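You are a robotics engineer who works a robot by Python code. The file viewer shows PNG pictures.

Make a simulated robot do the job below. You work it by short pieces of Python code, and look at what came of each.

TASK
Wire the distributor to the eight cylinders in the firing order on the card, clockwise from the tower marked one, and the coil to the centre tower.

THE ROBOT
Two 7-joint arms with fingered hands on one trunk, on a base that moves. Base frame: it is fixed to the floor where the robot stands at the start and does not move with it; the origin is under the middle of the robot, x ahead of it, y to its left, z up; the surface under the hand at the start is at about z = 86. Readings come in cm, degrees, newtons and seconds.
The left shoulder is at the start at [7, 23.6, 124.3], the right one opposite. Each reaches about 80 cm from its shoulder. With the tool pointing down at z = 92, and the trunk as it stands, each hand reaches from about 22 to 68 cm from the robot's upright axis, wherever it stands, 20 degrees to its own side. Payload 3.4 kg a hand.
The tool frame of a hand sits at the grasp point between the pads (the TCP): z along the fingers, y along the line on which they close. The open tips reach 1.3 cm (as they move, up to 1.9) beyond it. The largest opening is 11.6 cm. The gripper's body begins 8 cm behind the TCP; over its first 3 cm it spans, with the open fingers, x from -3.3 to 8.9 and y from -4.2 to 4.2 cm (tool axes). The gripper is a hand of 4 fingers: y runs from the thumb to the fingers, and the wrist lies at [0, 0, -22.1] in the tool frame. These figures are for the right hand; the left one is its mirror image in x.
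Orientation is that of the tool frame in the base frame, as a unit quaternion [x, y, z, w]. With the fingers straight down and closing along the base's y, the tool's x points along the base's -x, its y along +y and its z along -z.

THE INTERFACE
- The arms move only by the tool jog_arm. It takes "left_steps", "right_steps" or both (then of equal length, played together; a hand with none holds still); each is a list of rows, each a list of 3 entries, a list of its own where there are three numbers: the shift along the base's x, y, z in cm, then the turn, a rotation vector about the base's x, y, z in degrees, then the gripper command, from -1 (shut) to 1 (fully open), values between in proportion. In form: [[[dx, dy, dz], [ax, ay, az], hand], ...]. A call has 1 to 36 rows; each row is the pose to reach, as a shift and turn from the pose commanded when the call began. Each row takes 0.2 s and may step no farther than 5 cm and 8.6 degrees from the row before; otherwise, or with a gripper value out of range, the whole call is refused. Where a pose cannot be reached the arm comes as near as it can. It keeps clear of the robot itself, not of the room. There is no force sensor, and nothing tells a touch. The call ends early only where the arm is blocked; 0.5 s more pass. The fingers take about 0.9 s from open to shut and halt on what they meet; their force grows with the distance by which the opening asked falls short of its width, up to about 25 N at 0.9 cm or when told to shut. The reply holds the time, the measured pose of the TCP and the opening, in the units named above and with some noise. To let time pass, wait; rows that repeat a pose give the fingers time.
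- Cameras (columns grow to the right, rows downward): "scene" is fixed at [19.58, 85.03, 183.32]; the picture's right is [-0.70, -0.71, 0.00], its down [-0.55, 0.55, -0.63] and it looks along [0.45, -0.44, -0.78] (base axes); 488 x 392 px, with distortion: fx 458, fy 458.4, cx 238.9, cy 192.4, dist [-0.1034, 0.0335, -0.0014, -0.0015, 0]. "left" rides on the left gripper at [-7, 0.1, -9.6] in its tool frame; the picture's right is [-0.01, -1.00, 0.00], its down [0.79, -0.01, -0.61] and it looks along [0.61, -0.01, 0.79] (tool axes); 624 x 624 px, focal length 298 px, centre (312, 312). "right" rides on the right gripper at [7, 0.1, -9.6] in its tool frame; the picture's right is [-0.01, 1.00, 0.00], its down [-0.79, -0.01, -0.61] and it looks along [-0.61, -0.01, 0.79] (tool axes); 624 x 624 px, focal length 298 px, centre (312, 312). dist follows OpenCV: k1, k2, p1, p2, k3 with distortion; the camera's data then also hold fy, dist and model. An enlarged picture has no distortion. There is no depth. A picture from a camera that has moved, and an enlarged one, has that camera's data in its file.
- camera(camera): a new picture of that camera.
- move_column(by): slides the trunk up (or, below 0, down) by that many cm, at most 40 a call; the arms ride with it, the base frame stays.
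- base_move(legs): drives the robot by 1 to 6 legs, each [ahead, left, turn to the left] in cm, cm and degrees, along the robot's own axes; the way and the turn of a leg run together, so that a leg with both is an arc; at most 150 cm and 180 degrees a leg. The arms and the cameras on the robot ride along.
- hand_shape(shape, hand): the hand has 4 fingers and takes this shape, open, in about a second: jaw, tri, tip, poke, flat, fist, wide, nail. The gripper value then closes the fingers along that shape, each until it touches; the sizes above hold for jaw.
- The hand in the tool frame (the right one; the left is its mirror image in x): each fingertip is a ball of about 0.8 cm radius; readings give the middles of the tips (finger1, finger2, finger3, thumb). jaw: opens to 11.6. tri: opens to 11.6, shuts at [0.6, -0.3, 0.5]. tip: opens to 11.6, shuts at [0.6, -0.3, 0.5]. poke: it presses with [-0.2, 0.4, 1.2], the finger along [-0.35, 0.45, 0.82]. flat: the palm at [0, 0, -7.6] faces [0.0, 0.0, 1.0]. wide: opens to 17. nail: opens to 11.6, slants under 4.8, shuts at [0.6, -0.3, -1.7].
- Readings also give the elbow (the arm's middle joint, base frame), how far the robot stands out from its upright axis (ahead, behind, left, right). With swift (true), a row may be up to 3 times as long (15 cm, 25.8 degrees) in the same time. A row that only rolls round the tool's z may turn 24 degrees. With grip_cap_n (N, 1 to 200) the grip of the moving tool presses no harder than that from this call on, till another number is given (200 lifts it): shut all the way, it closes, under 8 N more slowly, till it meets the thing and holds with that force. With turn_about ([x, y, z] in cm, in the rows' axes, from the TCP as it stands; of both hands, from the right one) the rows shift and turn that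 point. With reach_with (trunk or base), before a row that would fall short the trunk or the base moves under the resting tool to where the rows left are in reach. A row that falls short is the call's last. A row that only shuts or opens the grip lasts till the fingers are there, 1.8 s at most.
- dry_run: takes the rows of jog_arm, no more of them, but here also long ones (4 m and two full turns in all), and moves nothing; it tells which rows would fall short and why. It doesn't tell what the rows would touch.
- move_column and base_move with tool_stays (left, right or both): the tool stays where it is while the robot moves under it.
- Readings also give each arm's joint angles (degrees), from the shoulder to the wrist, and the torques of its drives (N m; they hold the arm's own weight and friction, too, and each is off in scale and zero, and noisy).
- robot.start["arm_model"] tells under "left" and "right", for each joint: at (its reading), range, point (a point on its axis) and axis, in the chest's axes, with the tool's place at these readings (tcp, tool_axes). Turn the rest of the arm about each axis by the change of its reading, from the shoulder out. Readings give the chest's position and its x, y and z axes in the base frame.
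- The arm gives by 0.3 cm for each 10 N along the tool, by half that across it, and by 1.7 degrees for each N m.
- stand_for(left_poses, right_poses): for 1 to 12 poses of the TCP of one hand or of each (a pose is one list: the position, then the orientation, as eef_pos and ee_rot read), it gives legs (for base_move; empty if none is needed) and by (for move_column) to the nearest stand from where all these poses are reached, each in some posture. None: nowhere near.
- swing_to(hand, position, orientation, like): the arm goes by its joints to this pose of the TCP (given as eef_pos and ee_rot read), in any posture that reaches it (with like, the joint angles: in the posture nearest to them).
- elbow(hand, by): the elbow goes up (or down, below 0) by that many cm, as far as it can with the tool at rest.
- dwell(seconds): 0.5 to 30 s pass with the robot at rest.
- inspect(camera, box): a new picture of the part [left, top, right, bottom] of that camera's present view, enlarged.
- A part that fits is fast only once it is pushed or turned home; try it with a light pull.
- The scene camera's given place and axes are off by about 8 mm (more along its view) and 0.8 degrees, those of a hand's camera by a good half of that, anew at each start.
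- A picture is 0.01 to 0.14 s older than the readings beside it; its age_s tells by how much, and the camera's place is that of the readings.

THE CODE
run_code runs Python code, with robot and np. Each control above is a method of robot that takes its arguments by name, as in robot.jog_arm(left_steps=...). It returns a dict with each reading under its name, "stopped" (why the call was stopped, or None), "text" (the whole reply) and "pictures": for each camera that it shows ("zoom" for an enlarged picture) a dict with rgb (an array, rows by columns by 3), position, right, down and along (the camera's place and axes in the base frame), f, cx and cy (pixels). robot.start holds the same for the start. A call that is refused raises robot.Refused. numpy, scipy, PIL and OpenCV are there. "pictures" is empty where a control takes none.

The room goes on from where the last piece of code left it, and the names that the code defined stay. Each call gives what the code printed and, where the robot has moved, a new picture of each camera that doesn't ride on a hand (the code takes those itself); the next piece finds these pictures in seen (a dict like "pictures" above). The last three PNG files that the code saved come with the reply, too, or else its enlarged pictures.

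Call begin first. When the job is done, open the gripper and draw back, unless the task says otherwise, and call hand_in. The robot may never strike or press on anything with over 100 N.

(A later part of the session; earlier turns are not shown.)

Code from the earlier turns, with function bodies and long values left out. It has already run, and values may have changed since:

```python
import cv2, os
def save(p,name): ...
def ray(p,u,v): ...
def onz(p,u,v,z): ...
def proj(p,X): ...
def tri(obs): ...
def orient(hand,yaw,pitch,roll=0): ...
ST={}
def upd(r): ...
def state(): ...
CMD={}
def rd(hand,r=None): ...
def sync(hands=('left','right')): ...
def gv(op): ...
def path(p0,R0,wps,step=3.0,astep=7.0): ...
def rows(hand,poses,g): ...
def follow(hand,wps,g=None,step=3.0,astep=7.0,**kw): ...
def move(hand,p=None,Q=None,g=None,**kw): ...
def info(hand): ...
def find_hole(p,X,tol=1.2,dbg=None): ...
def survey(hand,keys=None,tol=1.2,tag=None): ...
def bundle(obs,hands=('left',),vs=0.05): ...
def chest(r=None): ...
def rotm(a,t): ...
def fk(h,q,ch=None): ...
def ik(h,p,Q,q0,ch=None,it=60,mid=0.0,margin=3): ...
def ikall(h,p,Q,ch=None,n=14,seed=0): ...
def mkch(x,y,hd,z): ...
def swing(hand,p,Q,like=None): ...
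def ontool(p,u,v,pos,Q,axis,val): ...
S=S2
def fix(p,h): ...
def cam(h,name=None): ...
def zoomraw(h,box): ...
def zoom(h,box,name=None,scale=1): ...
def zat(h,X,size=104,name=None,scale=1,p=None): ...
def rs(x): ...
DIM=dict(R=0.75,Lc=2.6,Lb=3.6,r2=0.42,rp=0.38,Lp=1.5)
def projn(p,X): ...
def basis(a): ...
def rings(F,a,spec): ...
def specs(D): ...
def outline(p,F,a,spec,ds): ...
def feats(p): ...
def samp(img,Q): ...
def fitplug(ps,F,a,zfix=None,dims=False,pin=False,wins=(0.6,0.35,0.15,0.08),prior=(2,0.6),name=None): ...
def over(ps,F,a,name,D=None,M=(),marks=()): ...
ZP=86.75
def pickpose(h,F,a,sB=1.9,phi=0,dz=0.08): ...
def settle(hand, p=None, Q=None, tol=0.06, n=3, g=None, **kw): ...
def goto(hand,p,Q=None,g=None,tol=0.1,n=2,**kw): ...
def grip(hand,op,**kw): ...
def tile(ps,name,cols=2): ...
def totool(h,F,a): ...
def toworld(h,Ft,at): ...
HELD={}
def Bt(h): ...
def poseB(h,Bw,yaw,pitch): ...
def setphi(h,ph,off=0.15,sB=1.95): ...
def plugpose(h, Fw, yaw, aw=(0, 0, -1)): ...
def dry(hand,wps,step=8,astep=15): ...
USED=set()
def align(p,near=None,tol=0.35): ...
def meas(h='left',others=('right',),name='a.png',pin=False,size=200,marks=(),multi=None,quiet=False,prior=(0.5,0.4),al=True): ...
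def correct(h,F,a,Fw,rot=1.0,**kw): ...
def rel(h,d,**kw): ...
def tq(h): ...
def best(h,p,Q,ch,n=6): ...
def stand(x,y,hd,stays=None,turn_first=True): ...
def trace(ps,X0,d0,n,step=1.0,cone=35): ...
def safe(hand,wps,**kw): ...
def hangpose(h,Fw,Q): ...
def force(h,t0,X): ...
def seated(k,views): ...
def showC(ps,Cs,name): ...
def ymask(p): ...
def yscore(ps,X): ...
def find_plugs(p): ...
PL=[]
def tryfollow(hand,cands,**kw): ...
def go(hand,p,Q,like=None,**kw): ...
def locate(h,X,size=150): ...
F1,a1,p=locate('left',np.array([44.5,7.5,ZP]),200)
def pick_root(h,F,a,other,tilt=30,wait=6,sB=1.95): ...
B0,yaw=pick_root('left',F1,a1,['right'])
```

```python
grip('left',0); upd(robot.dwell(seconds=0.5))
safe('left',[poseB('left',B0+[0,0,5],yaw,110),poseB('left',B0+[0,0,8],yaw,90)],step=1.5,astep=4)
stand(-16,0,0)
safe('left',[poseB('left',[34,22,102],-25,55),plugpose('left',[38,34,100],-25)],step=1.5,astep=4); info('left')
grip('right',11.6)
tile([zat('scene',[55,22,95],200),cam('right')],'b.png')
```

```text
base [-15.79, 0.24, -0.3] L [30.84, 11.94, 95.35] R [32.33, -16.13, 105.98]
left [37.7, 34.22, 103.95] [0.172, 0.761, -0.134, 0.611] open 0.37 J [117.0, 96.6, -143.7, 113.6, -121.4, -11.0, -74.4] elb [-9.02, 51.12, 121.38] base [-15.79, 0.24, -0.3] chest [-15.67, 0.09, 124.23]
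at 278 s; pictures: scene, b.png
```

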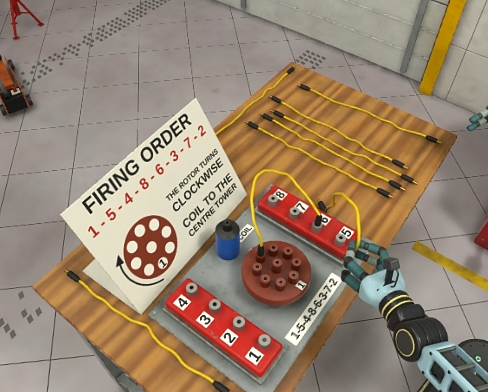

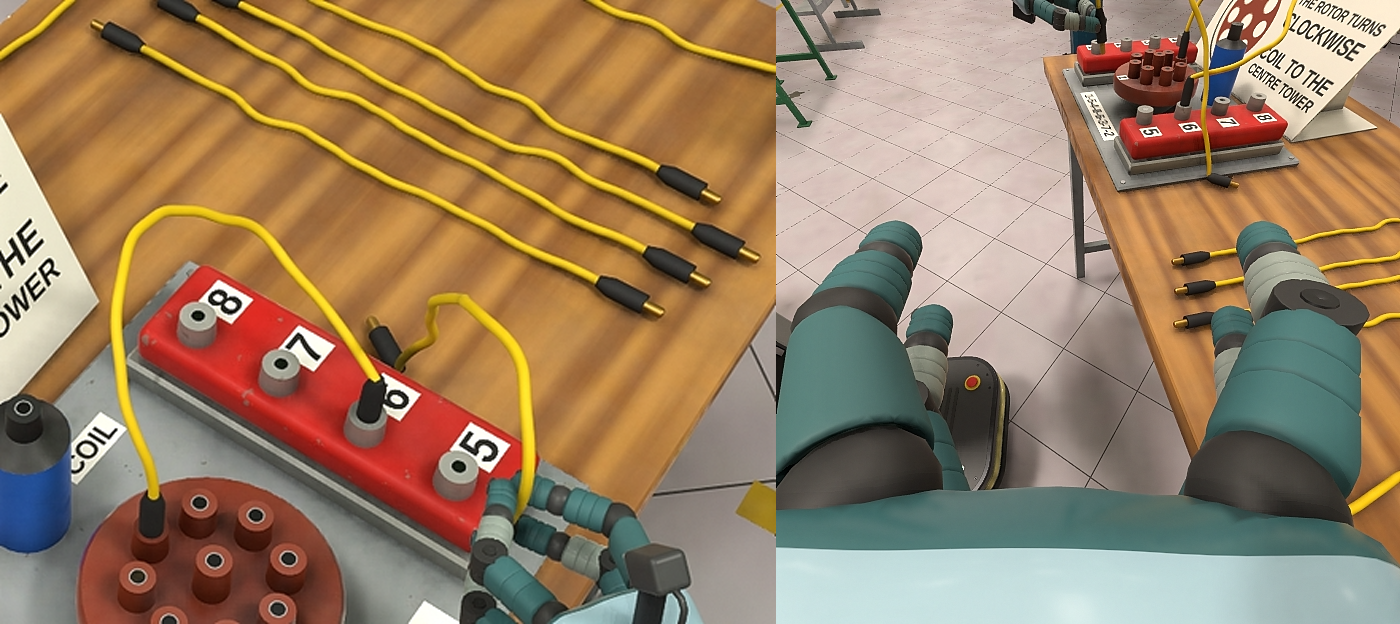

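```python
stand(-6,0,0,stays='left'); info('left')
go('right',[43,8,104],orient('right',75,12)); info('right')
meas(multi=[10,20],name='b.png',al=False)
tgt=S['TC']
ok=tryfollow('left',[[plugpose('left',tgt+[-5,-2,5],y),plugpose('left',tgt+[0,0,2.6],y)] for y in (-5,-15,-25)],step=1.5,astep=4); info('left')
F,a=meas(multi=[20],marks=[tgt]); print('tip err',F+a*DIM['Lp']-tgt)
tile([zat('scene',[55,30,98],170),cam('right')],'c.png')
```

```text
base [-5.89, -0.0, -0.0] L [37.7, 34.23, 103.94] R [41.95, -16.45, 106.02]
left [37.7, 34.23, 103.94] [0.172, 0.762, -0.134, 0.61] open 0.25 J [89.1, 115.9, -122.0, 128.5, -141.2, -14.5, -63.1] elb [-8.32, 49.1, 122.92] base [-5.89, -0.0, -0.0] chest [-5.9, -0.28, 124.11]
right [43.01, 7.96, 103.99] [0.616, 0.472, 0.502, -0.382] open 11.59 J [29.7, 24.2, -44.0, 101.4, 86.3, -39.0, 42.8] elb [15.59, -33.31, 102.9] base [-5.89, -0.0, -0.0] chest [-5.93, -0.06, 124.06]
F [ 38.88  33.76 100.03] a [ 0.22 -0.09 -0.97] tool [3.52 0.01 2.13] phi 26.3 side 0.4 [('b', 39, 93), ('b', 85, 145)] [None, None]
left [49.72, 43.38, 102.37] [0.035, 0.848, -0.027, 0.528] open 0.14 J [120.4, 96.6, -140.5, 110.1, -151.2, 13.9, -34.4] elb [1.22, 50.4, 122.06] base [-5.89, -0.0, -0.0] chest [-5.82, -0.07, 124.5]
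F [49.94 43.29 98.23] a [ 0.03 -0.   -1.  ] tool [ 3.61 -0.03  2.03] phi 27.9 side 0.6 [('b', 36, 91), ('b', 103, 141)] [(2, [-0.08, -0.0]), (8, [0.06, -0.06])]
tip err [ 0.09 -0.04  1.27]
at 287 s; pictures: scene, b.png, a.png, c.png
```

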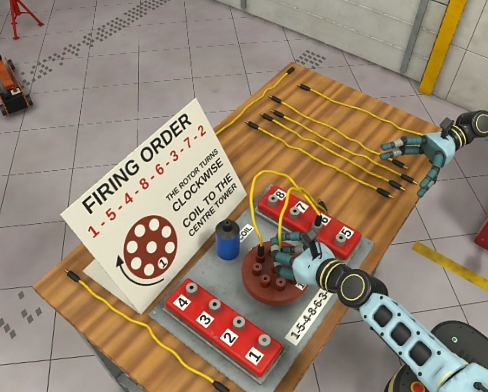

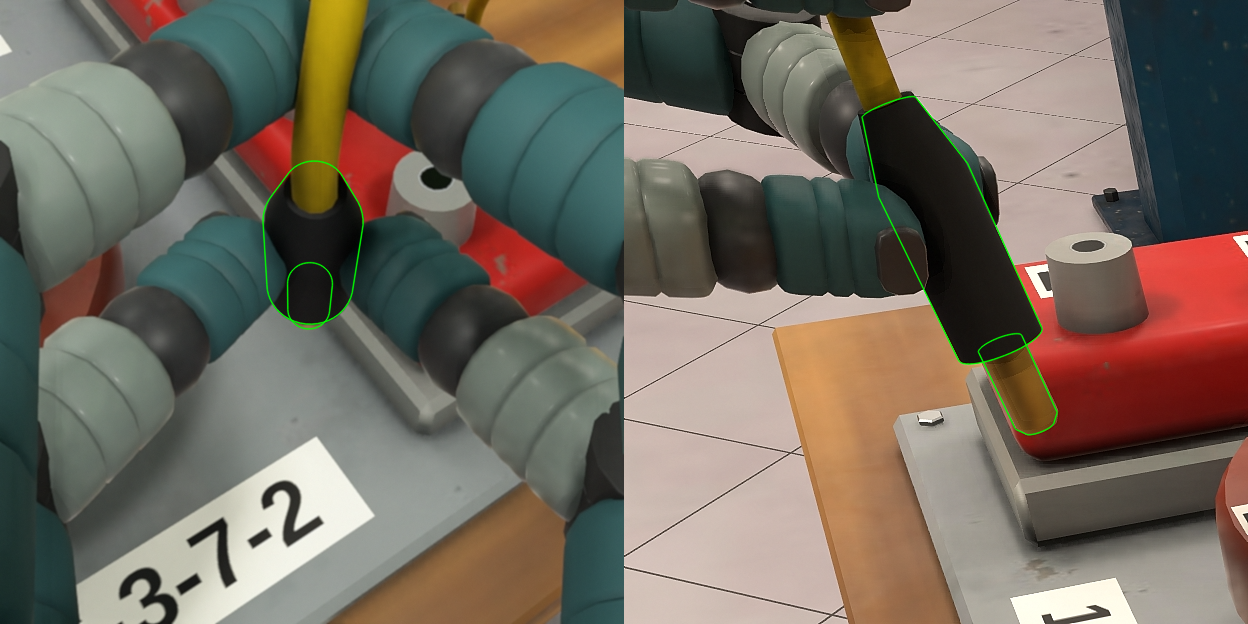

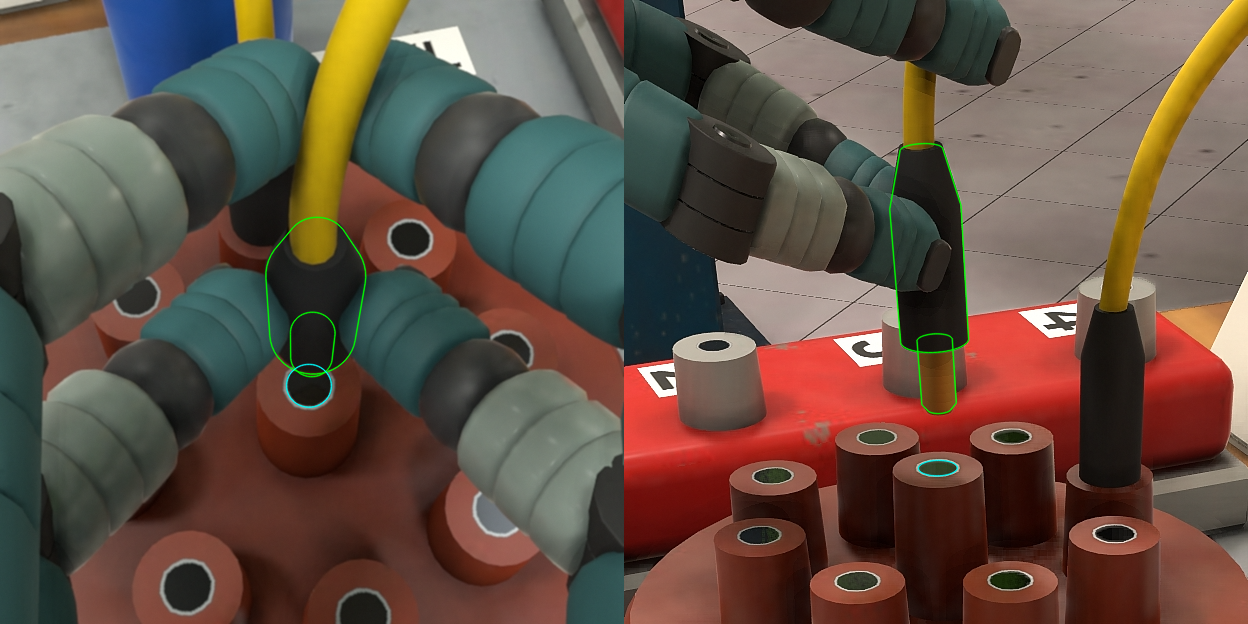

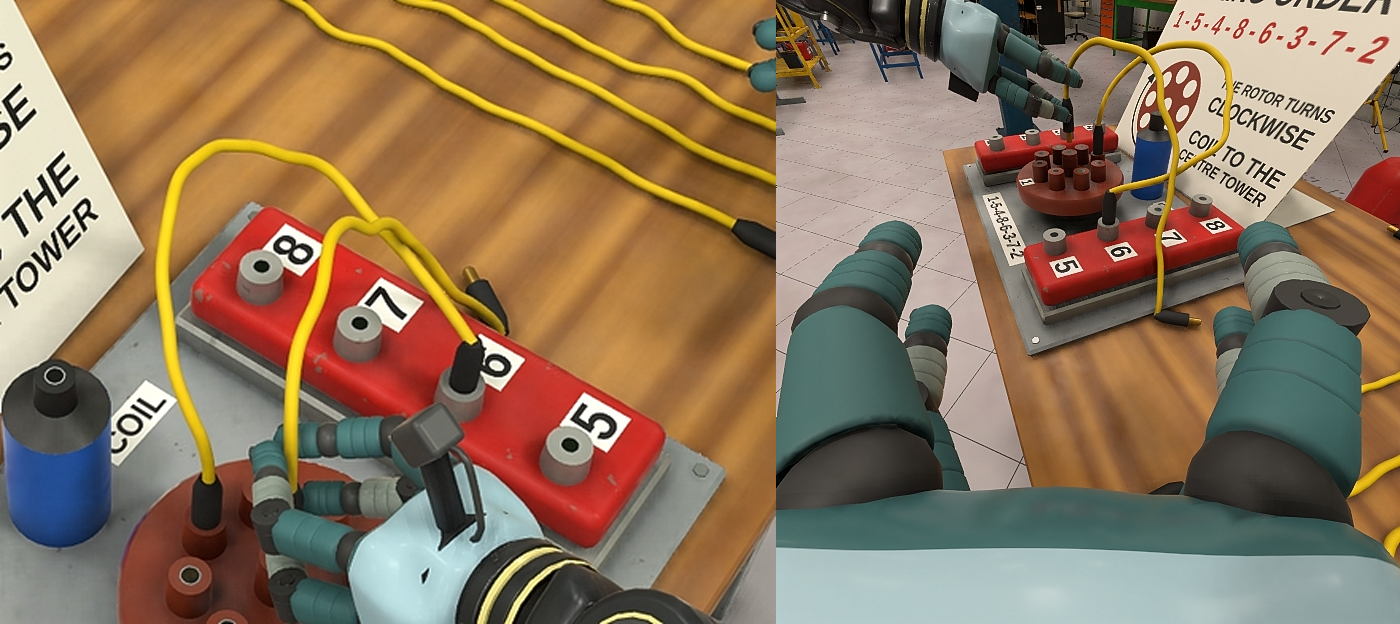

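```python
def enter(h,k,others,**kw):
    tgt=S[k]; F,a=ST['F']
    correct(h,F,a,tgt+[0,0,1.85],step=0.5)
    for i in range(3):
        F,a=meas(h,others,marks=[tgt],quiet=True,**kw); e=F+a*DIM['Lp']-tgt; print('tip err',e,'a',a)
        if np.linalg.norm(e[:2])<0.12: break
        correct(h,F,a,tgt+[0,0,1.8],rot=0.7 if np.linalg.norm(a[:2])>0.05 else 0,step=0.5)
    else: raise RuntimeError('not aligned')
    correct(h,F,a,tgt+[0,0,1.65],rot=0,step=0.3); ST['t0']=tq(h); ST['e0']=CMD[h][0]-rd(h)[0]
    rel(h,[0,0,-0.9],step=0.25)
    F,a=meas(h,others,marks=[tgt],quiet=True,**kw); print('face err',F-tgt,'a',a,'force',force(h,ST['t0'],tgt),'defl',CMD[h][0]-rd(h)[0]-ST['e0'])
    if F[2]-tgt[2]>1.15 or np.linalg.norm((F-tgt)[:2])>0.25: raise RuntimeError('did not enter')
def push(h,k,others,maxd=1.35,first=0.6,**kw):
    tgt=S[k]; d=first
    for i in range(9):
        rel(h,[0,0,-d],step=0.2); d=0.3
        F,a=meas(h,others,marks=[tgt],quiet=True,**kw); f=force(h,ST['t0'],tgt); df=CMD[h][0]-rd(h)[0]-ST['e0']
        print('face err',F-tgt,'a',a,'force',f,'defl',df)
        if F[2]-tgt[2]<0.12: return True
        if -df[2]>maxd or f[2]<-32: break
    return False
def tug(h,k,others,**kw):
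    tgt=S[k]; df=CMD[h][0]-rd(h)[0]-ST['e0']
    rel(h,[0,0,-df[2]+0.45],step=0.3); F,a=meas(h,others,marks=[tgt],quiet=True,**kw); print('tug: face err',F-tgt,'force',force(h,ST['t0'],tgt))
    rel(h,[0,0,-0.25],step=0.3)
    return F[2]-tgt[2]<0.15
def release(h,k,op=2.0,back=7,up=4):
    grip(h,op); USED.add(k)
    p,Q=CMD[h]; d=Q.apply([0,0,-1]); d[2]=0; d/=np.linalg.norm(d)
    safe(h,[(p+3*d+[0,0,0.5],Q),(p+back*d+[0,0,up],Q)],step=1); upd(robot.dwell(seconds=1))
enter('left','TC',['right'])
if push('left','TC',['right']): print(tug('left','TC',['right']))
```

```text
tip err [-0.05 -0.11  0.43] a [-0.01 -0.   -1.  ]
tip err [0.02 0.01 0.38] a [-0.   -0.01 -1.  ]
face err [-0.02 -0.02  0.99] a [-0.   -0.01 -1.  ] force [ 0.01 -0.13 -3.88] defl [ 0.08  0.1  -0.16]
face err [-0.03 -0.05  0.57] a [-0. -0. -1.] force [-0.06  0.04 -7.98] defl [ 0.11  0.16 -0.21]
face err [-0.04 -0.05  0.48] a [ 0.01  0.01 -1.  ] force [ -0.48  -0.02 -12.03] defl [ 0.08  0.18 -0.37]
face err [-0.02 -0.05  0.46] a [-0.   -0.03 -1.  ] force [ 0.02  0.31 -7.26] defl [ 0.27  0.05 -0.24]
face err [-0.03 -0.06  0.46] a [-0.   -0.04 -1.  ] force [-0.41  0.14 -7.77] defl [ 0.27  0.06 -0.54]
face err [-0.01  0.01  0.45] a [-0.   -0.02 -1.  ] force [-0.18  0.48 -6.88] defl [ 0.31 -0.06 -0.61]
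face err [-0.01  0.01  0.44] a [-0.01 -0.04 -1.  ] force [ 0.21  0.77 -6.86] defl [ 0.3  -0.03 -0.78]
OFF left 1.1648094264197324 0.5489807943256623 
 time_s: 296.4
left_eef_pos: [49.5, 43.44, 99.15]
left_ee_rot: [0.034, 0.859, -0.027, 0.51]
left_opening: 0.16
left_shape: jaw
left_fingertips: [[-1.88, 0.61, 0.39], [1.96, 0.93, 0.4], [1.96, -0.8, 0.33], [-1.91, -0.67, 0.44]]
left_joint angles: [121.6, 92.3, -147.4, 106.5, -164.2, 11.3, -18.8]
left_joint torques: [2.23, -6.26, 3.01, -0.54, 0.05, 0.32, -0.01]
left_elbow: [2.99, 50.58, 122.59]
left hand out of reach, approached as far as the arm can: row 1 (row 1: joint 3, 5 at its end (1 is at the shoulder); short by 0.3 cm and 0.0 degrees)
right_eef_pos: [42.9, 7.93, 104.03]
right_ee_rot: [0.617, 0.471, 0.502, -0.381]
right_opening: 11.59
right_shape: jaw
right_fingertips: [[1.79, 6.6, 0.51], [-1.89, 6.64, 0.41], [-1.87, -6.62, 0.47], [1.87, -6.69, 0.55]]
right_joint angles: [29.4, 24.0, -44.2, 100.9, 86.5, -38.8, 42.1]
right_joint torques: [13.94, -0.88, 4.18, 5.97, 0.62, 0.44, 0.09]
right_elbow: [15.19, -33.43, 103.09]
left joints allow a turn about the tool's z of: [150.0, -190.0]
trunk travel left (down, up): [-75.2, 18.8]
robot x, y, heading: [-5.89, -0.0, -0.0]
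stands out: [57.8, 26.3, 56.8, 40.2]
chest position: [-5.86, -0.2, 124.57]
chest axes: [[1.0, -0.0076, -0.0005], [0.0076, 1.0, -0.0004], [0.0005, 0.0004, 1.0]]
face err [-0.01  0.    0.44] a [-0.01 -0.04 -1.  ] force [-0.02  1.05 -7.46] defl [ 0.15 -0.09  0.1 ]
face err [-0.02  0.01  0.44] a [-0.   -0.04 -1.  ] force [ 0.14  0.87 -7.89] defl [ 0.22 -0.02 -0.05]
face err [-0.03  0.04  0.42] a [ 0.02 -0.02 -1.  ] force [-0.24  0.15 -9.09] defl [ 0.27  0.04 -0.16]
at 298 s; pictures: scene, a.png
```

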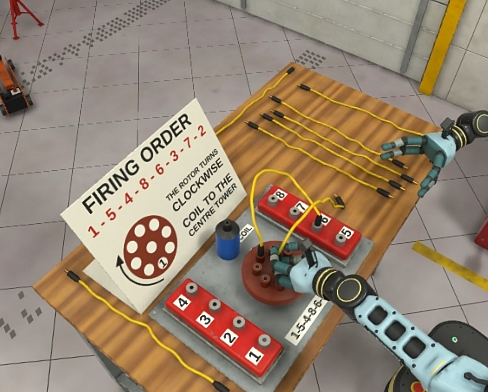

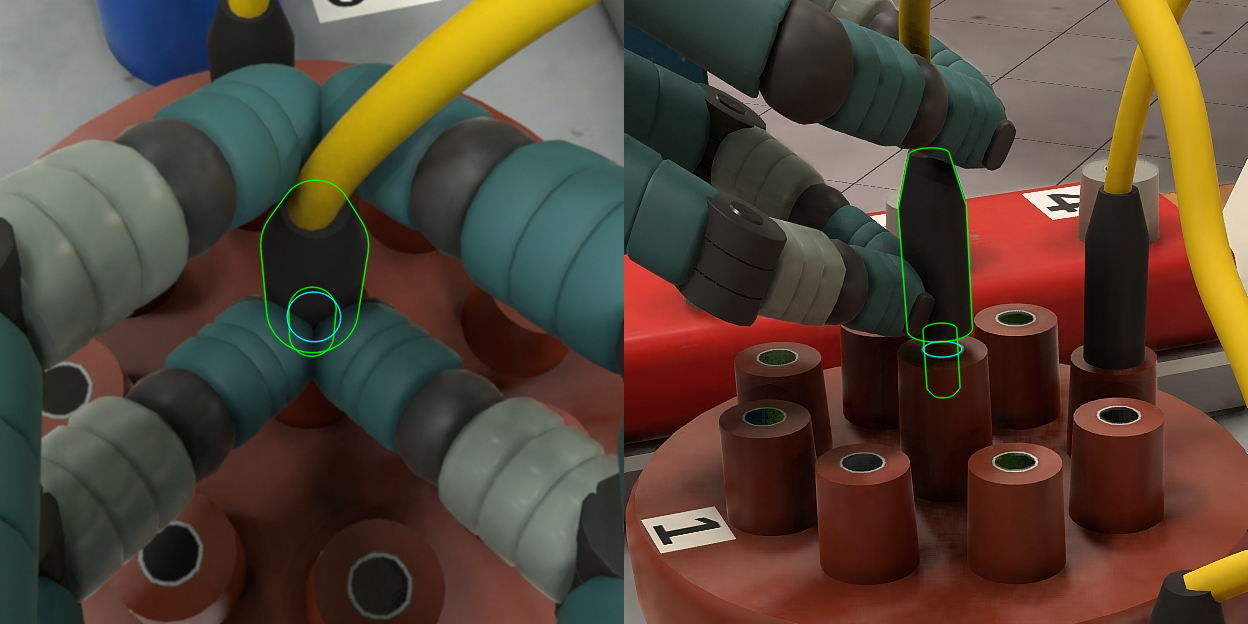

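```python
sync(['left']); grip('left',2.2)
p,Q=CMD['left']; d=Q.apply([0,0,-1]); d[2]=0; d/=np.linalg.norm(d)
print(tryfollow('left',[[(p+[0,0,1.2],Q),(p+3*d+[0,0,2],Q),(p+8*d+[0,0,9],Q)],[(p+[0,0,1.2],Q),(p+3*d+[0,0,2],orient('left',-12,25)),(p+8*d+[0,0,9],orient('left',-25,25))]],step=1)); info('left')
tile([zat('right',S['TC']+[0,0,2]),zat('scene',[55,30,98],170)],'b.png')
```

```text
True
left [41.61, 44.25, 107.33] [0.039, 0.861, -0.03, 0.507] open 2.19 J [88.7, 114.8, -102.0, 125.6, -113.8, 18.7, -70.7] elb [-7.46, 49.16, 124.41] base [-5.89, -0.0, -0.0] chest [-5.94, -0.09, 124.77]
at 303 s; pictures: scene, b.png
```

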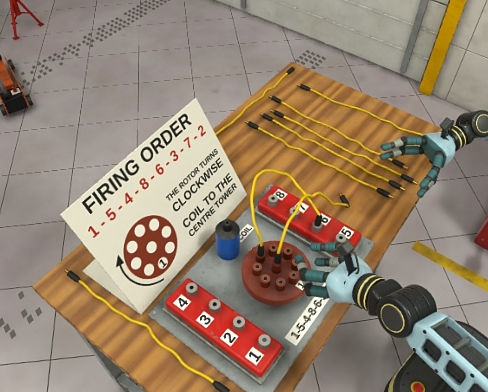

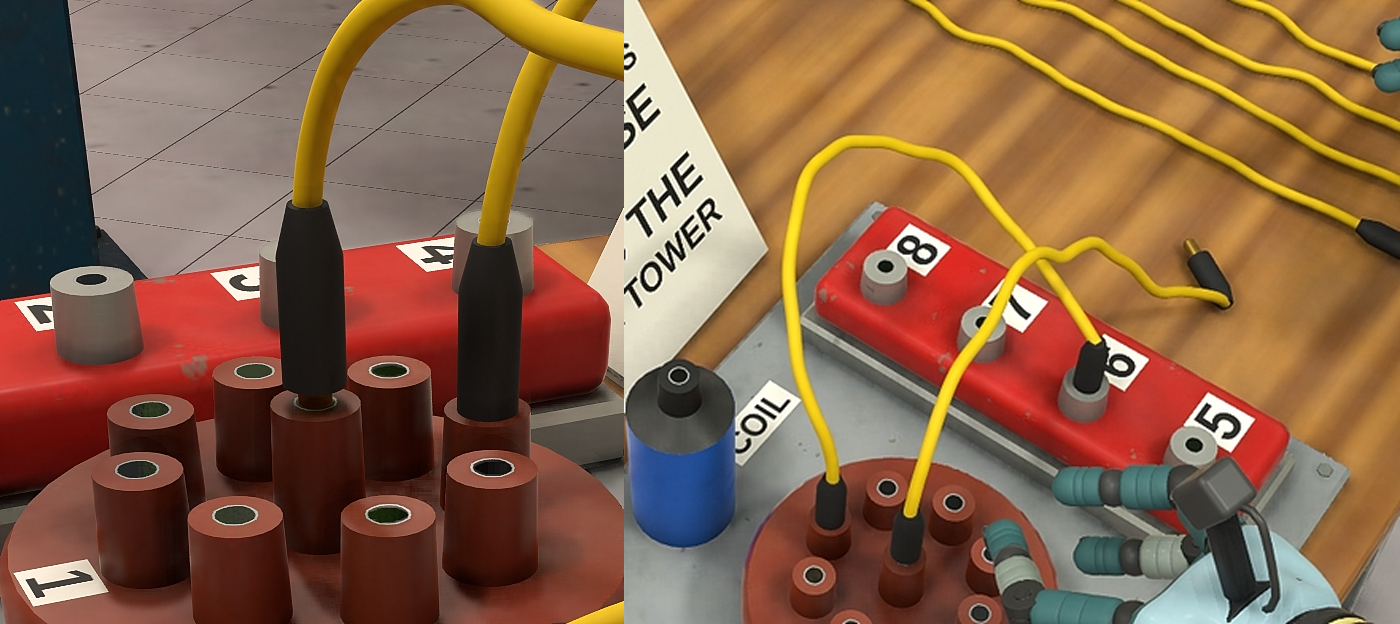

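```python
swing('left',[40,44.5,109],orient('left',-8,15),like=[-45,60,35,122,-100,15,-100])
def regrasp(h,k,yaw,pitch=12,gap=0.45,sB=1.9,deep=0.12,far=6):
    tgt=S[k]; Qi=orient(h,yaw,pitch); d=Qi.apply([0,0,1]); d[2]=0; d/=np.linalg.norm(d)
    P=tgt+[0,0,gap+sB]+deep*d-Qi.apply(Bt(h))
    if far: safe(h,[(P-far*d+[0,0,1.5],Qi),(P-2.5*d+[0,0,0.3],Qi)],step=1.5,astep=4)
    goto(h,P,Qi,step=0.6,tol=0.08); info(h)
    ST['t0']=tq(h); ST['e0']=CMD[h][0]-rd(h)[0]
    grip(h,0); print(ST['r'][h+'_fingertips'],force(h,ST['t0'],tgt))
    HELD[h]=totool(h,tgt+[0,0,gap],np.array([0,0,-1.]))
regrasp('left','TC',-8)
if push('left','TC',['right'],first=0.4): print(tug('left','TC',['right']))
```

```text
left [40.0, 44.53, 109.05] [0.057, 0.793, -0.045, 0.605] open 2.19 J [-52.7, 45.5, 51.3, 126.1, -94.1, 24.0, -112.6] elb [-11.46, 44.32, 112.46] base [-5.89, -0.0, -0.0] chest [-5.81, -0.05, 124.54]
left [49.78, 43.17, 99.83] [0.053, 0.773, -0.043, 0.631] open 2.19 J [-21.6, 52.2, 12.7, 102.5, -91.8, 9.2, -126.0] elb [-2.28, 45.12, 108.33] base [-5.89, -0.0, -0.0] chest [-5.69, -0.07, 124.56]
[[-2.01, 0.71, 0.34], [1.84, 1.27, 0.51], [1.94, -1.11, 0.45], [-1.9, -0.71, 0.43]] [ 0.24 -0.15 -0.98]
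face err [0.06 0.05 0.43] a [ 0.02  0.03 -1.  ] force [ 0.06 -1.28 -8.37] defl [-0.12 -0.02 -0.45]
face err [-0.01 -0.03  0.41] a [-0.01  0.03 -1.  ] force [ -0.05  -1.25 -14.59] defl [-0.01  0.09 -0.68]
face err [ 0.01 -0.01  0.02] a [ 0.    0.01 -1.  ] force [  0.27   0.25 -12.03] defl [-0.06 -0.12 -0.51]
tug: face err [ 0.   -0.01 -0.  ] force [0.22 0.6  6.1 ]
True
at 318 s; pictures: scene, a.png
```

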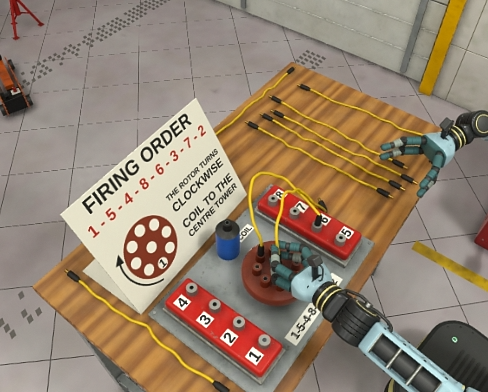

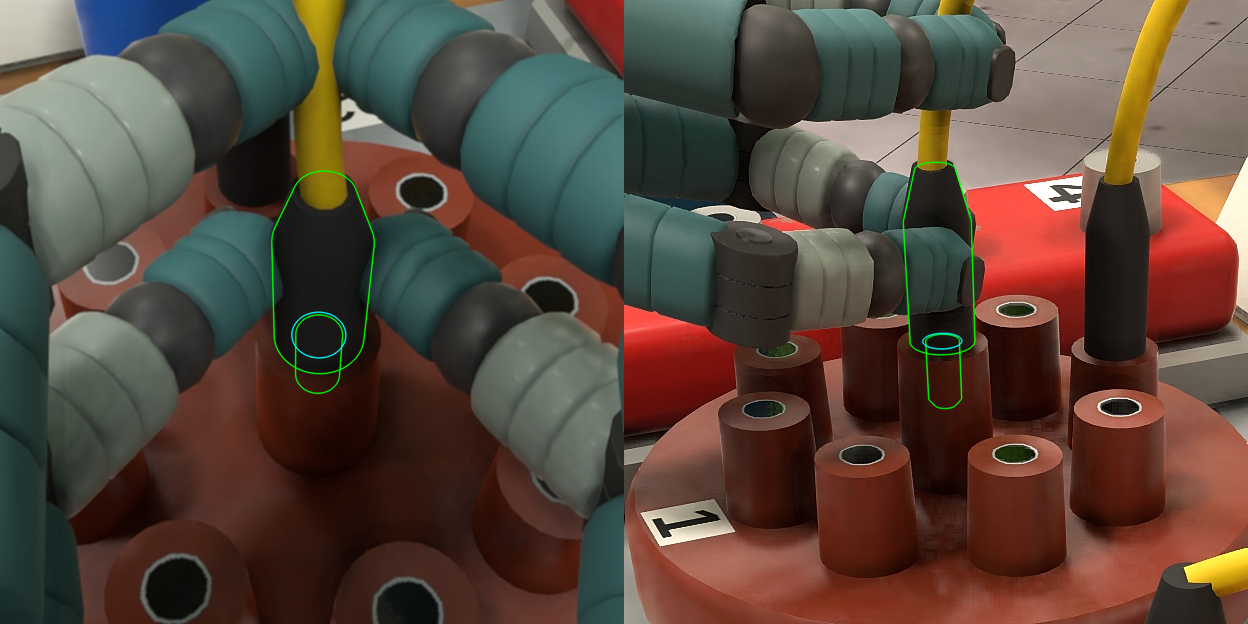

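```python
release('left','TC',op=2.2,back=9,up=6); grip('left',11.6)
stand(2,0,5)
go('right',[56,-6,101],orient('right',95,25)); info('right'); info('left')
def free_end(X,views=('right','left','scene'),n=10,sizes=dict(right=230,left=150,scene=90)):
    X=np.array(X,float); ps=[zat(v,X+[0,1,2.5],sizes[v]) for v in views]
    o=[t for p in ps for t in find_plugs(p) if np.linalg.norm(t[0]-X)<9]; o.sort(key=lambda t:-t[2]+0.03*np.linalg.norm(t[0]-X))
    for t in o: print(t)
    F,a,q=fitplug(ps,o[0][0],o[0][1]); print('plug',F,a,q)
    return F,a,ps
F2,a2,ps=free_end([58,13,87])
d0=S['TC']-F2; d0[2]=0; d0/=np.linalg.norm(d0); d0[2]=0.8
C=trace(ps,F2-3.5*a2,d0,12); print(np.c_[C,yscore(ps,C)]); showC(ps,[C],'a.png')
```

```text
base [1.55, -0.72, 4.9] L [44.45, 48.56, 105.57] R [49.78, 12.26, 104.13]
right [56.12, -5.99, 100.92] [0.57, 0.621, 0.364, -0.396] open 11.59 J [40.3, 34.5, -34.0, 75.9, 108.8, -77.1, 14.7] elb [28.67, -36.04, 108.29] base [1.55, -0.72, 4.9] chest [2.02, -0.07, 124.62]
left [44.48, 48.48, 105.52] [0.019, 0.775, -0.016, 0.632] open 11.58 J [-45.9, 42.0, 41.0, 121.0, -86.6, 19.1, -128.8] elb [-6.55, 42.38, 110.03] base [1.55, -0.72, 4.9] chest [2.02, -0.07, 124.62]
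(array([55.23, 11.78, 86.75]), array([ 0.88, -0.47, -0.  ]), 0.8547008547008547)
(array([55.19, 11.67, 86.75]), array([ 0.89, -0.46,  0.  ]), 0.7241379310344828)
plug [55.15 11.71 86.88] [ 0.86 -0.5   0.06] [('b', 103, 115), ('b', 30, 126), ('b', 81, 117)]
[[52.12 13.47 86.68 -0.03]
 [52.36 13.94 87.52  0.77]
 [52.52 14.63 88.23  0.8 ]
 [52.7  15.38 88.87  0.94]
 [52.86 16.16 89.47  0.88]
 [52.97 16.94 90.09  0.91]
 [53.08 17.75 90.67  0.96]
 [53.14 18.56 91.25  0.97]
 [53.24 19.31 91.9   0.81]
 [53.36 19.96 92.66  0.75]
 [53.58 20.52 93.45  0.65]
 [53.85 20.97 94.3   0.66]
 [54.1  21.51 95.11  0.71]]
at 330 s; pictures: scene, a.png
```

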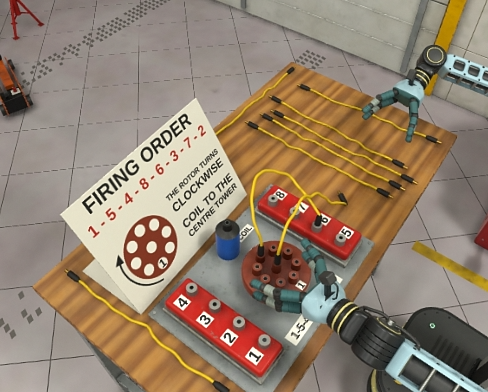

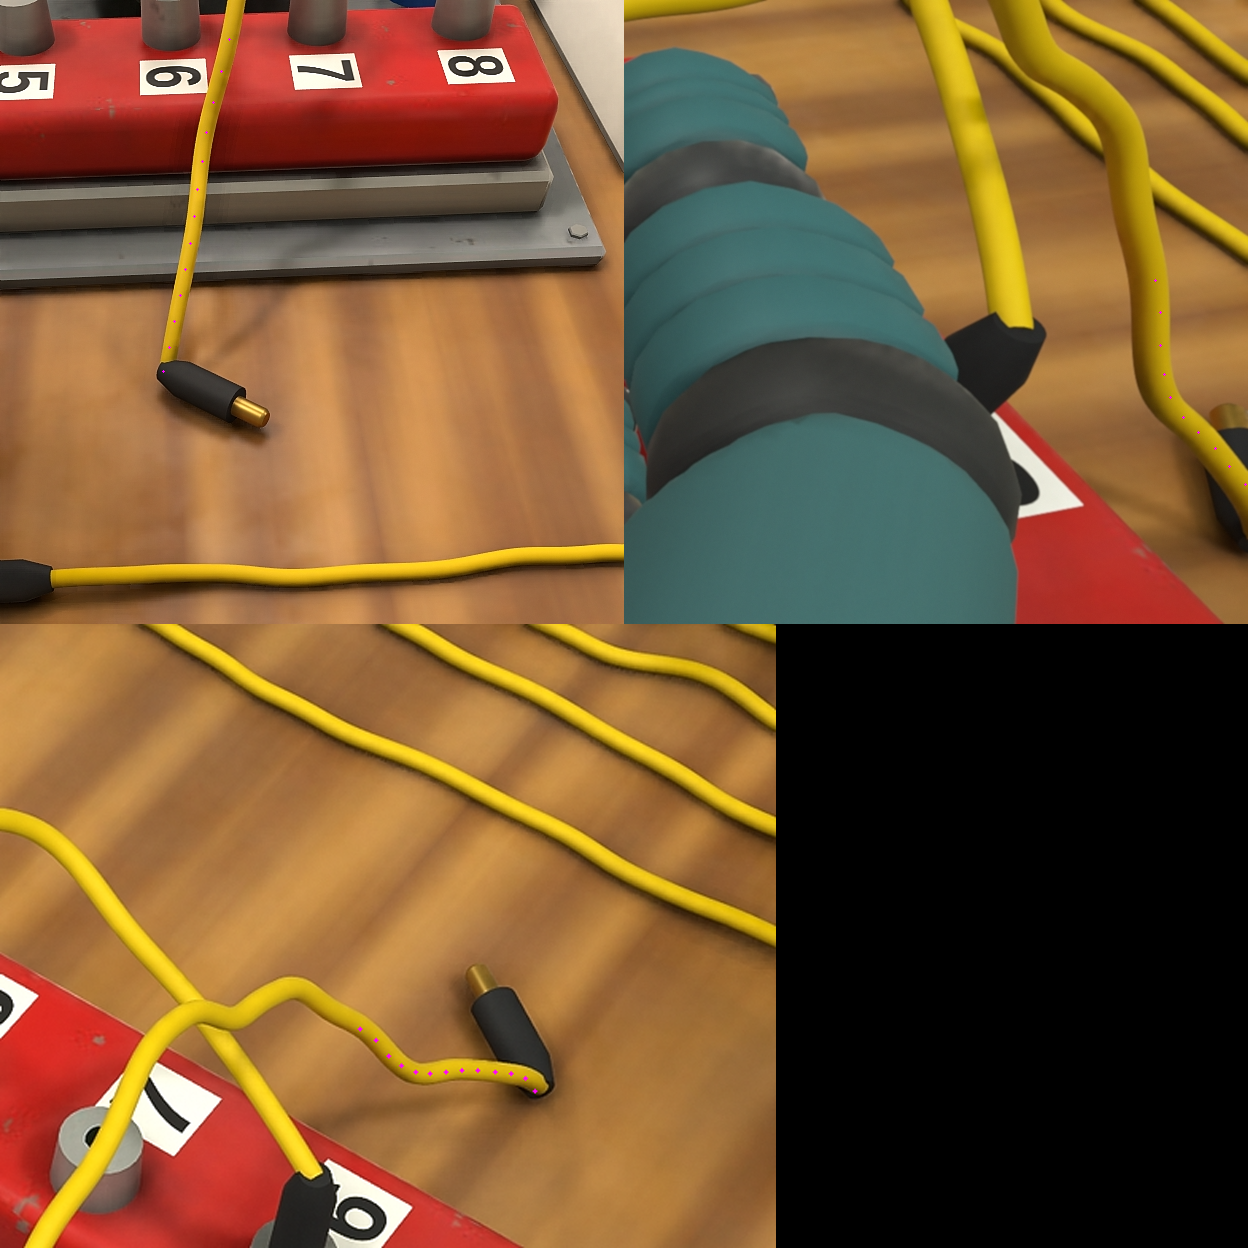

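```python
def cordpose(h,C,s=1.3,zt=0.1):
    # B on the cord s cm from the joint, A 3.8 cm further
    def at(t): i=int(t); return C[i]+(C[i+1]-C[i])*(t-i)
    G=at(s); d=at(s+3.8)-G; d/=np.linalg.norm(d)
    yawc=np.degrees(np.arctan2(d[1],d[0])); pit=90-np.degrees(np.arcsin(d[2])); Qc=orient(h,yawc,pit)
    b=Bt(h).copy(); b[2]=zt
    print('cord yaw %.0f pitch %.0f'%(yawc,pit))
    return G-Qc.apply(b),Qc
def grab_cord(h,C,Pc=None,Qc=None,op=3.0):
    if Pc is None: Pc,Qc=cordpose(h,C)
    pre=Pc-Qc.apply([0,0,4.5]); grip(h,op)
    safe(h,[(pre-Qc.apply([0,0,3]),Qc),(pre,Qc)],step=2,astep=5); goto(h,pre,Qc)
    z0=zat(h,C[3],230)
    safe(h,[(Pc,Qc)],step=0.8); goto(h,Pc,Qc); info(h)
    z1=zat(h,C[3],250); showC([z0,z1],[C[:8]],'a.png')
    return Pc,Qc
C[0]=F2-3.5*a2
Pc,Qc=grab_cord('right',C)
```

```text
cord yaw 79 pitch 51
right [52.74, 15.52, 89.07] [0.729, 0.598, 0.26, -0.21] open 3.08 J [47.7, 8.4, -63.3, 72.8, 60.3, -55.6, 64.7] elb [31.97, -22.85, 107.03] base [1.55, -0.72, 4.9] chest [1.97, -0.14, 124.6]
at 339 s; pictures: scene, a.png
```

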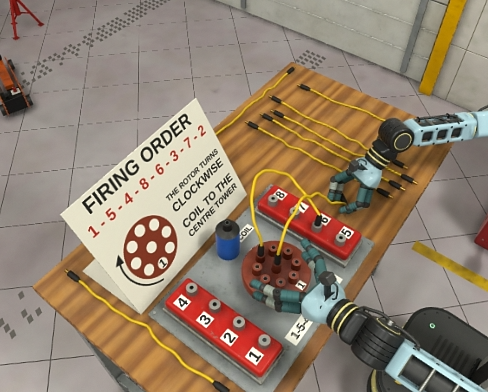

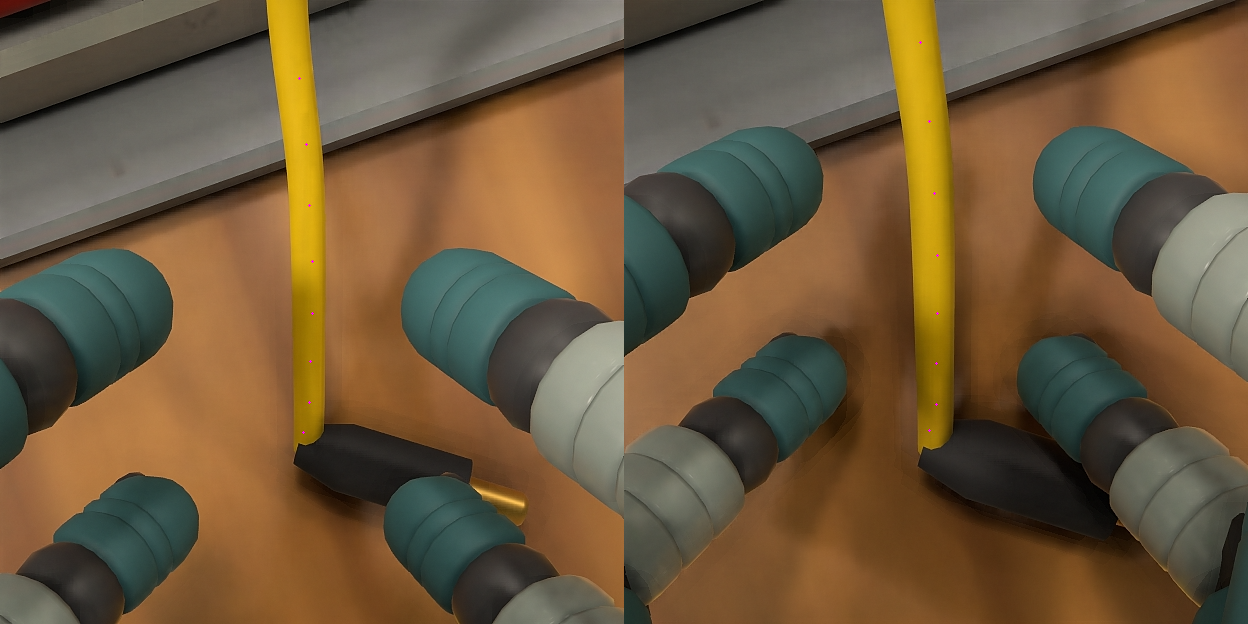

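```python
grip('right',0); print(ST['r']['right_fingertips'])
safe('right',[(Pc+[0,0.5,3],Qc),([54,17,101],orient('right',85,28)),([55,22,110],orient('right',90,20))],step=1,astep=4); info('right')
move('left',[38,54,108],orient('left',-15,15))
stand(14,14,18,stays='right'); info('left')
def hang_init(h):
    p,Q=rd(h); b=Bt(h).copy(); b[0]*=(3.1/1.9); b[2]=0.1; Hg=p+Q.apply(b); HELD[h]=totool(h,Hg-[0,0,3.5],np.array([0,0,-1.]))
hang_init('right')
tgt=S['coil']; Qi=orient('right',95,20)
safe('right',[hangpose('right',[58,30,111.5],Qi),hangpose('right',tgt+[0,0,12],Qi)],step=1.5); info('right')
go('left',[46,60,108],orient('left',-35,12)); info('left')
tile([zat('scene',[58,38,103],170),cam('right'),cam('left')],'c.png')
```

```text
[[1.88, 0.69, 0.63], [-1.88, 0.63, 0.62], [-1.91, -0.84, 0.62], [1.95, -0.84, 0.62]]
right [55.03, 22.1, 109.91] [0.582, 0.575, 0.408, -0.406] open 0.0 J [54.3, 1.7, -46.0, 69.3, 87.4, -54.9, 40.9] elb [34.22, -20.14, 110.7] base [1.55, -0.72, 4.9] chest [1.99, -0.12, 124.55]
base [14.36, 14.62, 17.5] L [37.55, 75.4, 107.99] R [55.29, 22.1, 110.06]
left [37.55, 75.4, 107.99] [0.014, 0.794, -0.009, 0.607] open 11.58 J [-43.3, 38.7, 58.2, 108.1, -62.2, 52.8, -152.3] elb [-3.81, 53.15, 109.41] base [14.36, 14.62, 17.5] chest [14.59, 14.34, 124.66]
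right [63.2, 46.23, 117.17] [0.551, 0.605, 0.388, -0.424] open 0.0 J [60.1, 6.6, -46.0, 78.8, 81.0, -54.0, 58.8] elb [52.23, 0.25, 112.64] base [14.35, 14.61, 17.5] chest [14.64, 14.68, 124.63]
left [46.18, 60.07, 108.02] [0.232, 0.742, -0.189, 0.6] open 11.58 J [-28.9, 49.1, 35.3, 109.4, -53.0, 62.6, -161.5] elb [1.76, 57.72, 109.05] base [14.35, 14.61, 17.5] chest [14.69, 14.68, 124.58]
at 360 s; pictures: scene, c.png
```

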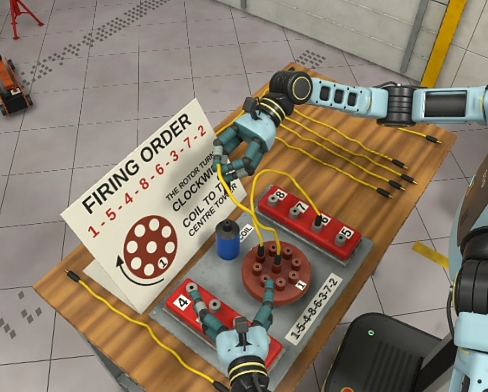

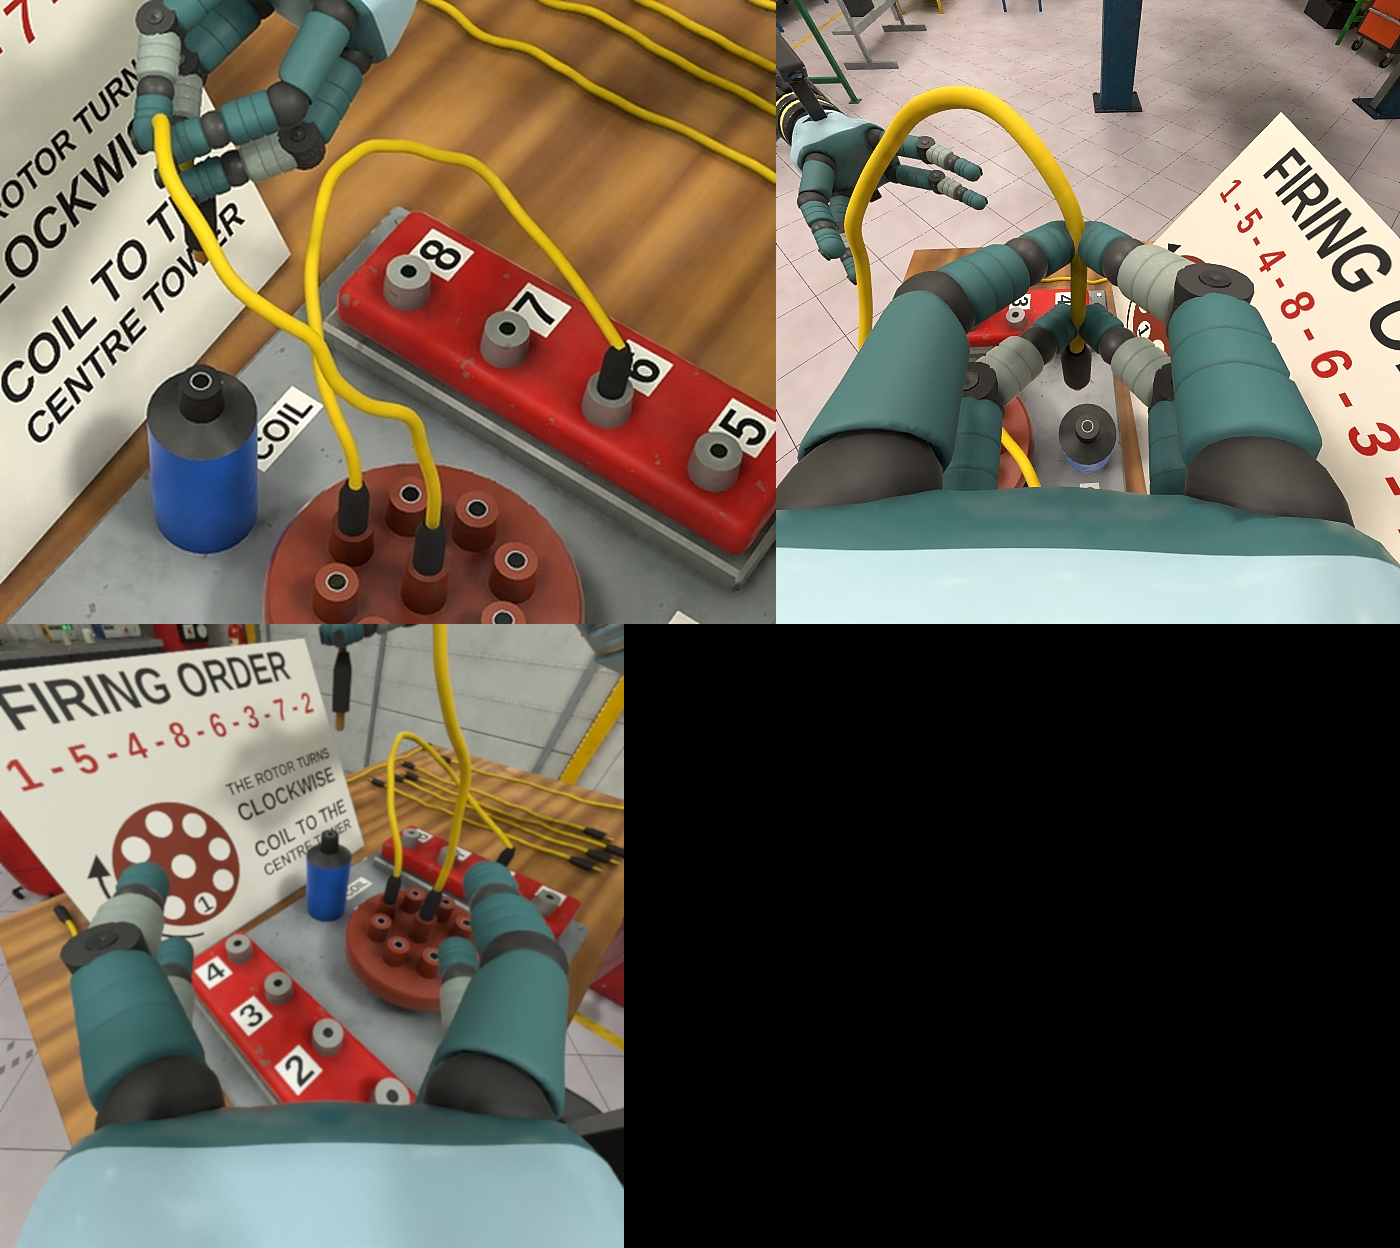

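```python
def hang_meas(h,others,tgt,n=2,**kw):
    o=[meas(h,others,marks=[tgt],quiet=True,**kw) for i in range(n)]
    Hg=np.mean([F-3.5*a for F,a in o],0); T=np.mean([F+1.4*a for F,a in o],0)
    print('joint err',Hg-tgt-[0,0,3.5],'tip err',T-tgt,'a',o[-1][1]); return Hg,T
def hang_align(h,k,others,**kw):
    tgt=S[k]
    for i in range(4):
        Hg,T=hang_meas(h,others,tgt,**kw); c=0.6*Hg+0.4*T; e=(tgt-c)[:2]; hz=T[2]-tgt[2]
        if np.linalg.norm(e)<0.1 and hz<0.7: return e,hz
        rel(h,[e[0],e[1],0.45-hz],step=0.3); upd(robot.dwell(seconds=1))
    raise RuntimeError('not aligned')
def hang_enter(h,k,others,**kw):
    tgt=S[k]; e,hz=hang_align(h,k,others,**kw)
    ST['t0']=tq(h); ST['e0']=CMD[h][0]-rd(h)[0]
    follow(h,[(CMD[h][0]+[e[0],e[1],-0.05],None),(CMD[h][0]+[e[0],e[1],-hz-0.75],None)],step=0.1)
    F,a=meas(h,others,marks=[tgt],quiet=True,**kw); print('face err',F-tgt,'a',a,'force',force(h,ST['t0'],tgt),'defl',CMD[h][0]-rd(h)[0]-ST['e0'])
    return F,a
F,a=meas('right',['left'],al=False,name='b.png')
safe('right',[hangpose('right',tgt+[0,0,3.2],Qi)],step=1.0); upd(robot.dwell(seconds=1)); info('right')
hang_meas('right',['left'],tgt)
```

```text
F [ 63.09  45.46 110.48] a [ 0.01 -0.03 -1.  ] tool [-6.55 -0.22  1.56] phi 18.5 side 0.1 [('b', 61, 93), ('b', 155, 155)] [None, None]
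right [63.77, 46.02, 108.54] [0.552, 0.605, 0.388, -0.423] open 0.0 J [50.9, 6.9, -46.7, 75.9, 82.0, -49.3, 47.6] elb [50.17, -0.22, 108.49] base [14.35, 14.61, 17.5] chest [14.69, 14.68, 124.58]
joint err [-0.15 -0.17  3.07] tip err [-0.01 -0.29  1.68] a [ 0.04 -0.03 -1.  ]
at 365 s; pictures: scene, b.png, a.png
```

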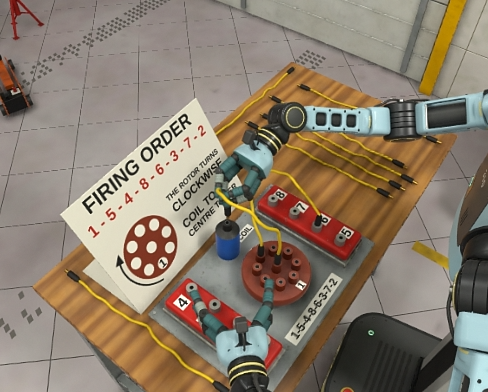

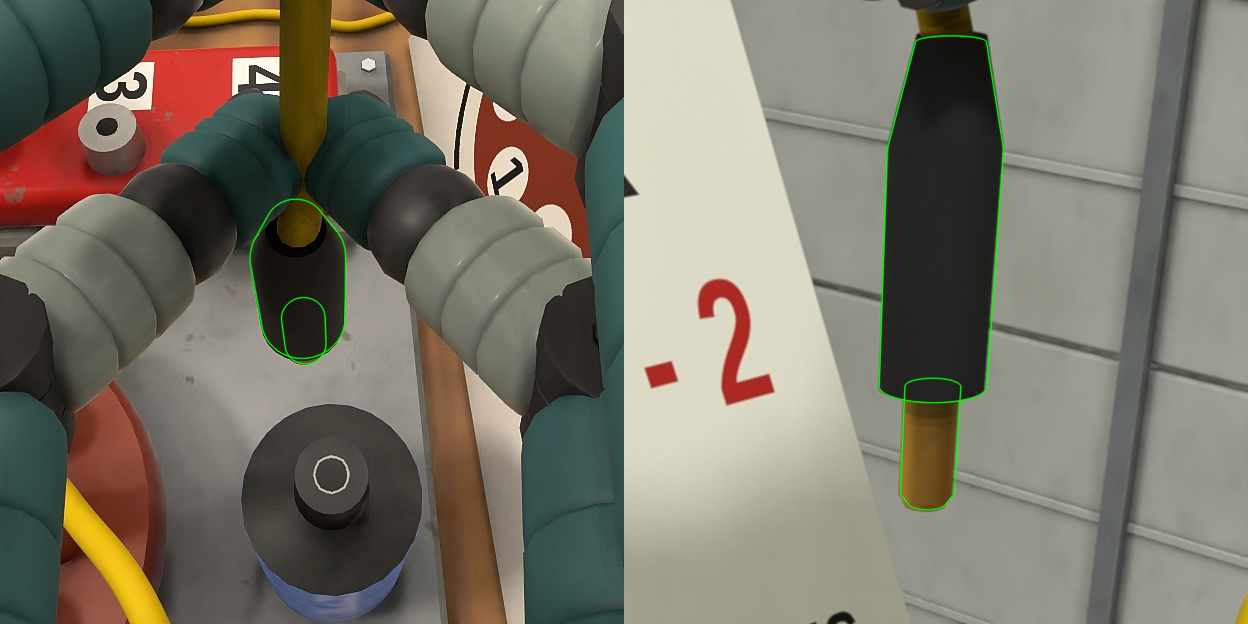

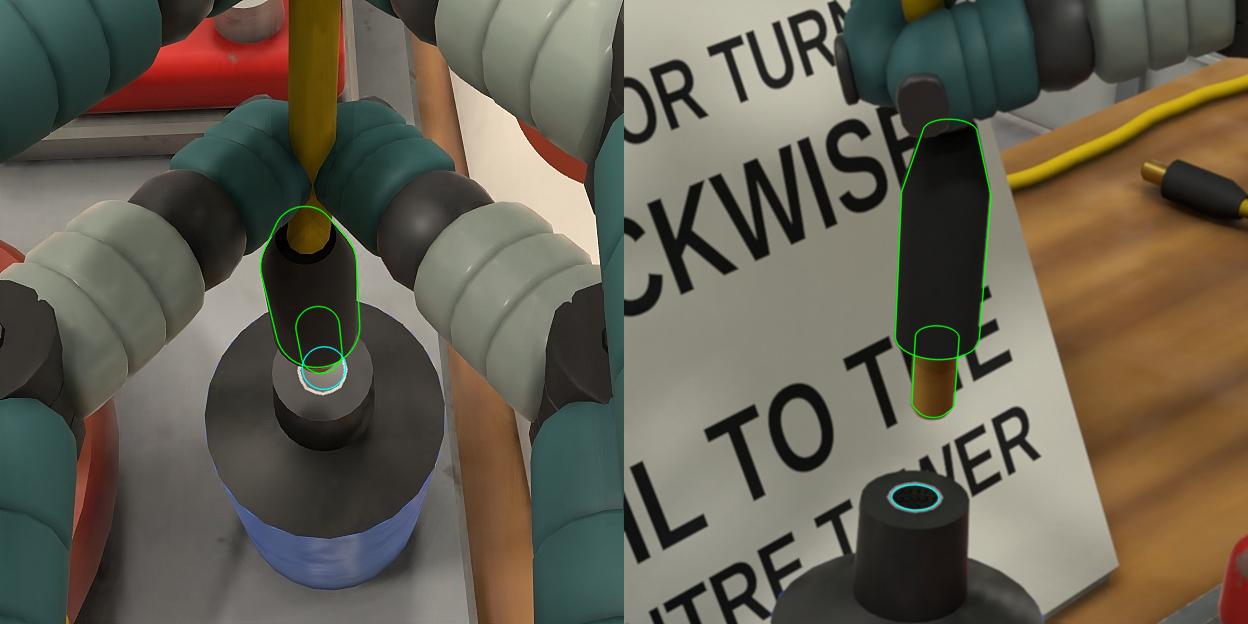

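```python
F,a=hang_enter('right','coil',['left'])
```

```text
joint err [-0.15 -0.17  3.06] tip err [ 0.05 -0.31  1.67] a [ 0.04 -0.03 -1.  ]
joint err [-0.07  0.07  1.84] tip err [-0.01 -0.03  0.44] a [ 0.02 -0.02 -1.  ]
face err [ 0.04 -0.02  1.05] a [ 0.04 -0.02 -1.  ] force [-0.08  0.84 -4.46] defl [ 0.05 -0.02 -0.29]
at 371 s; pictures: scene, a.png
```

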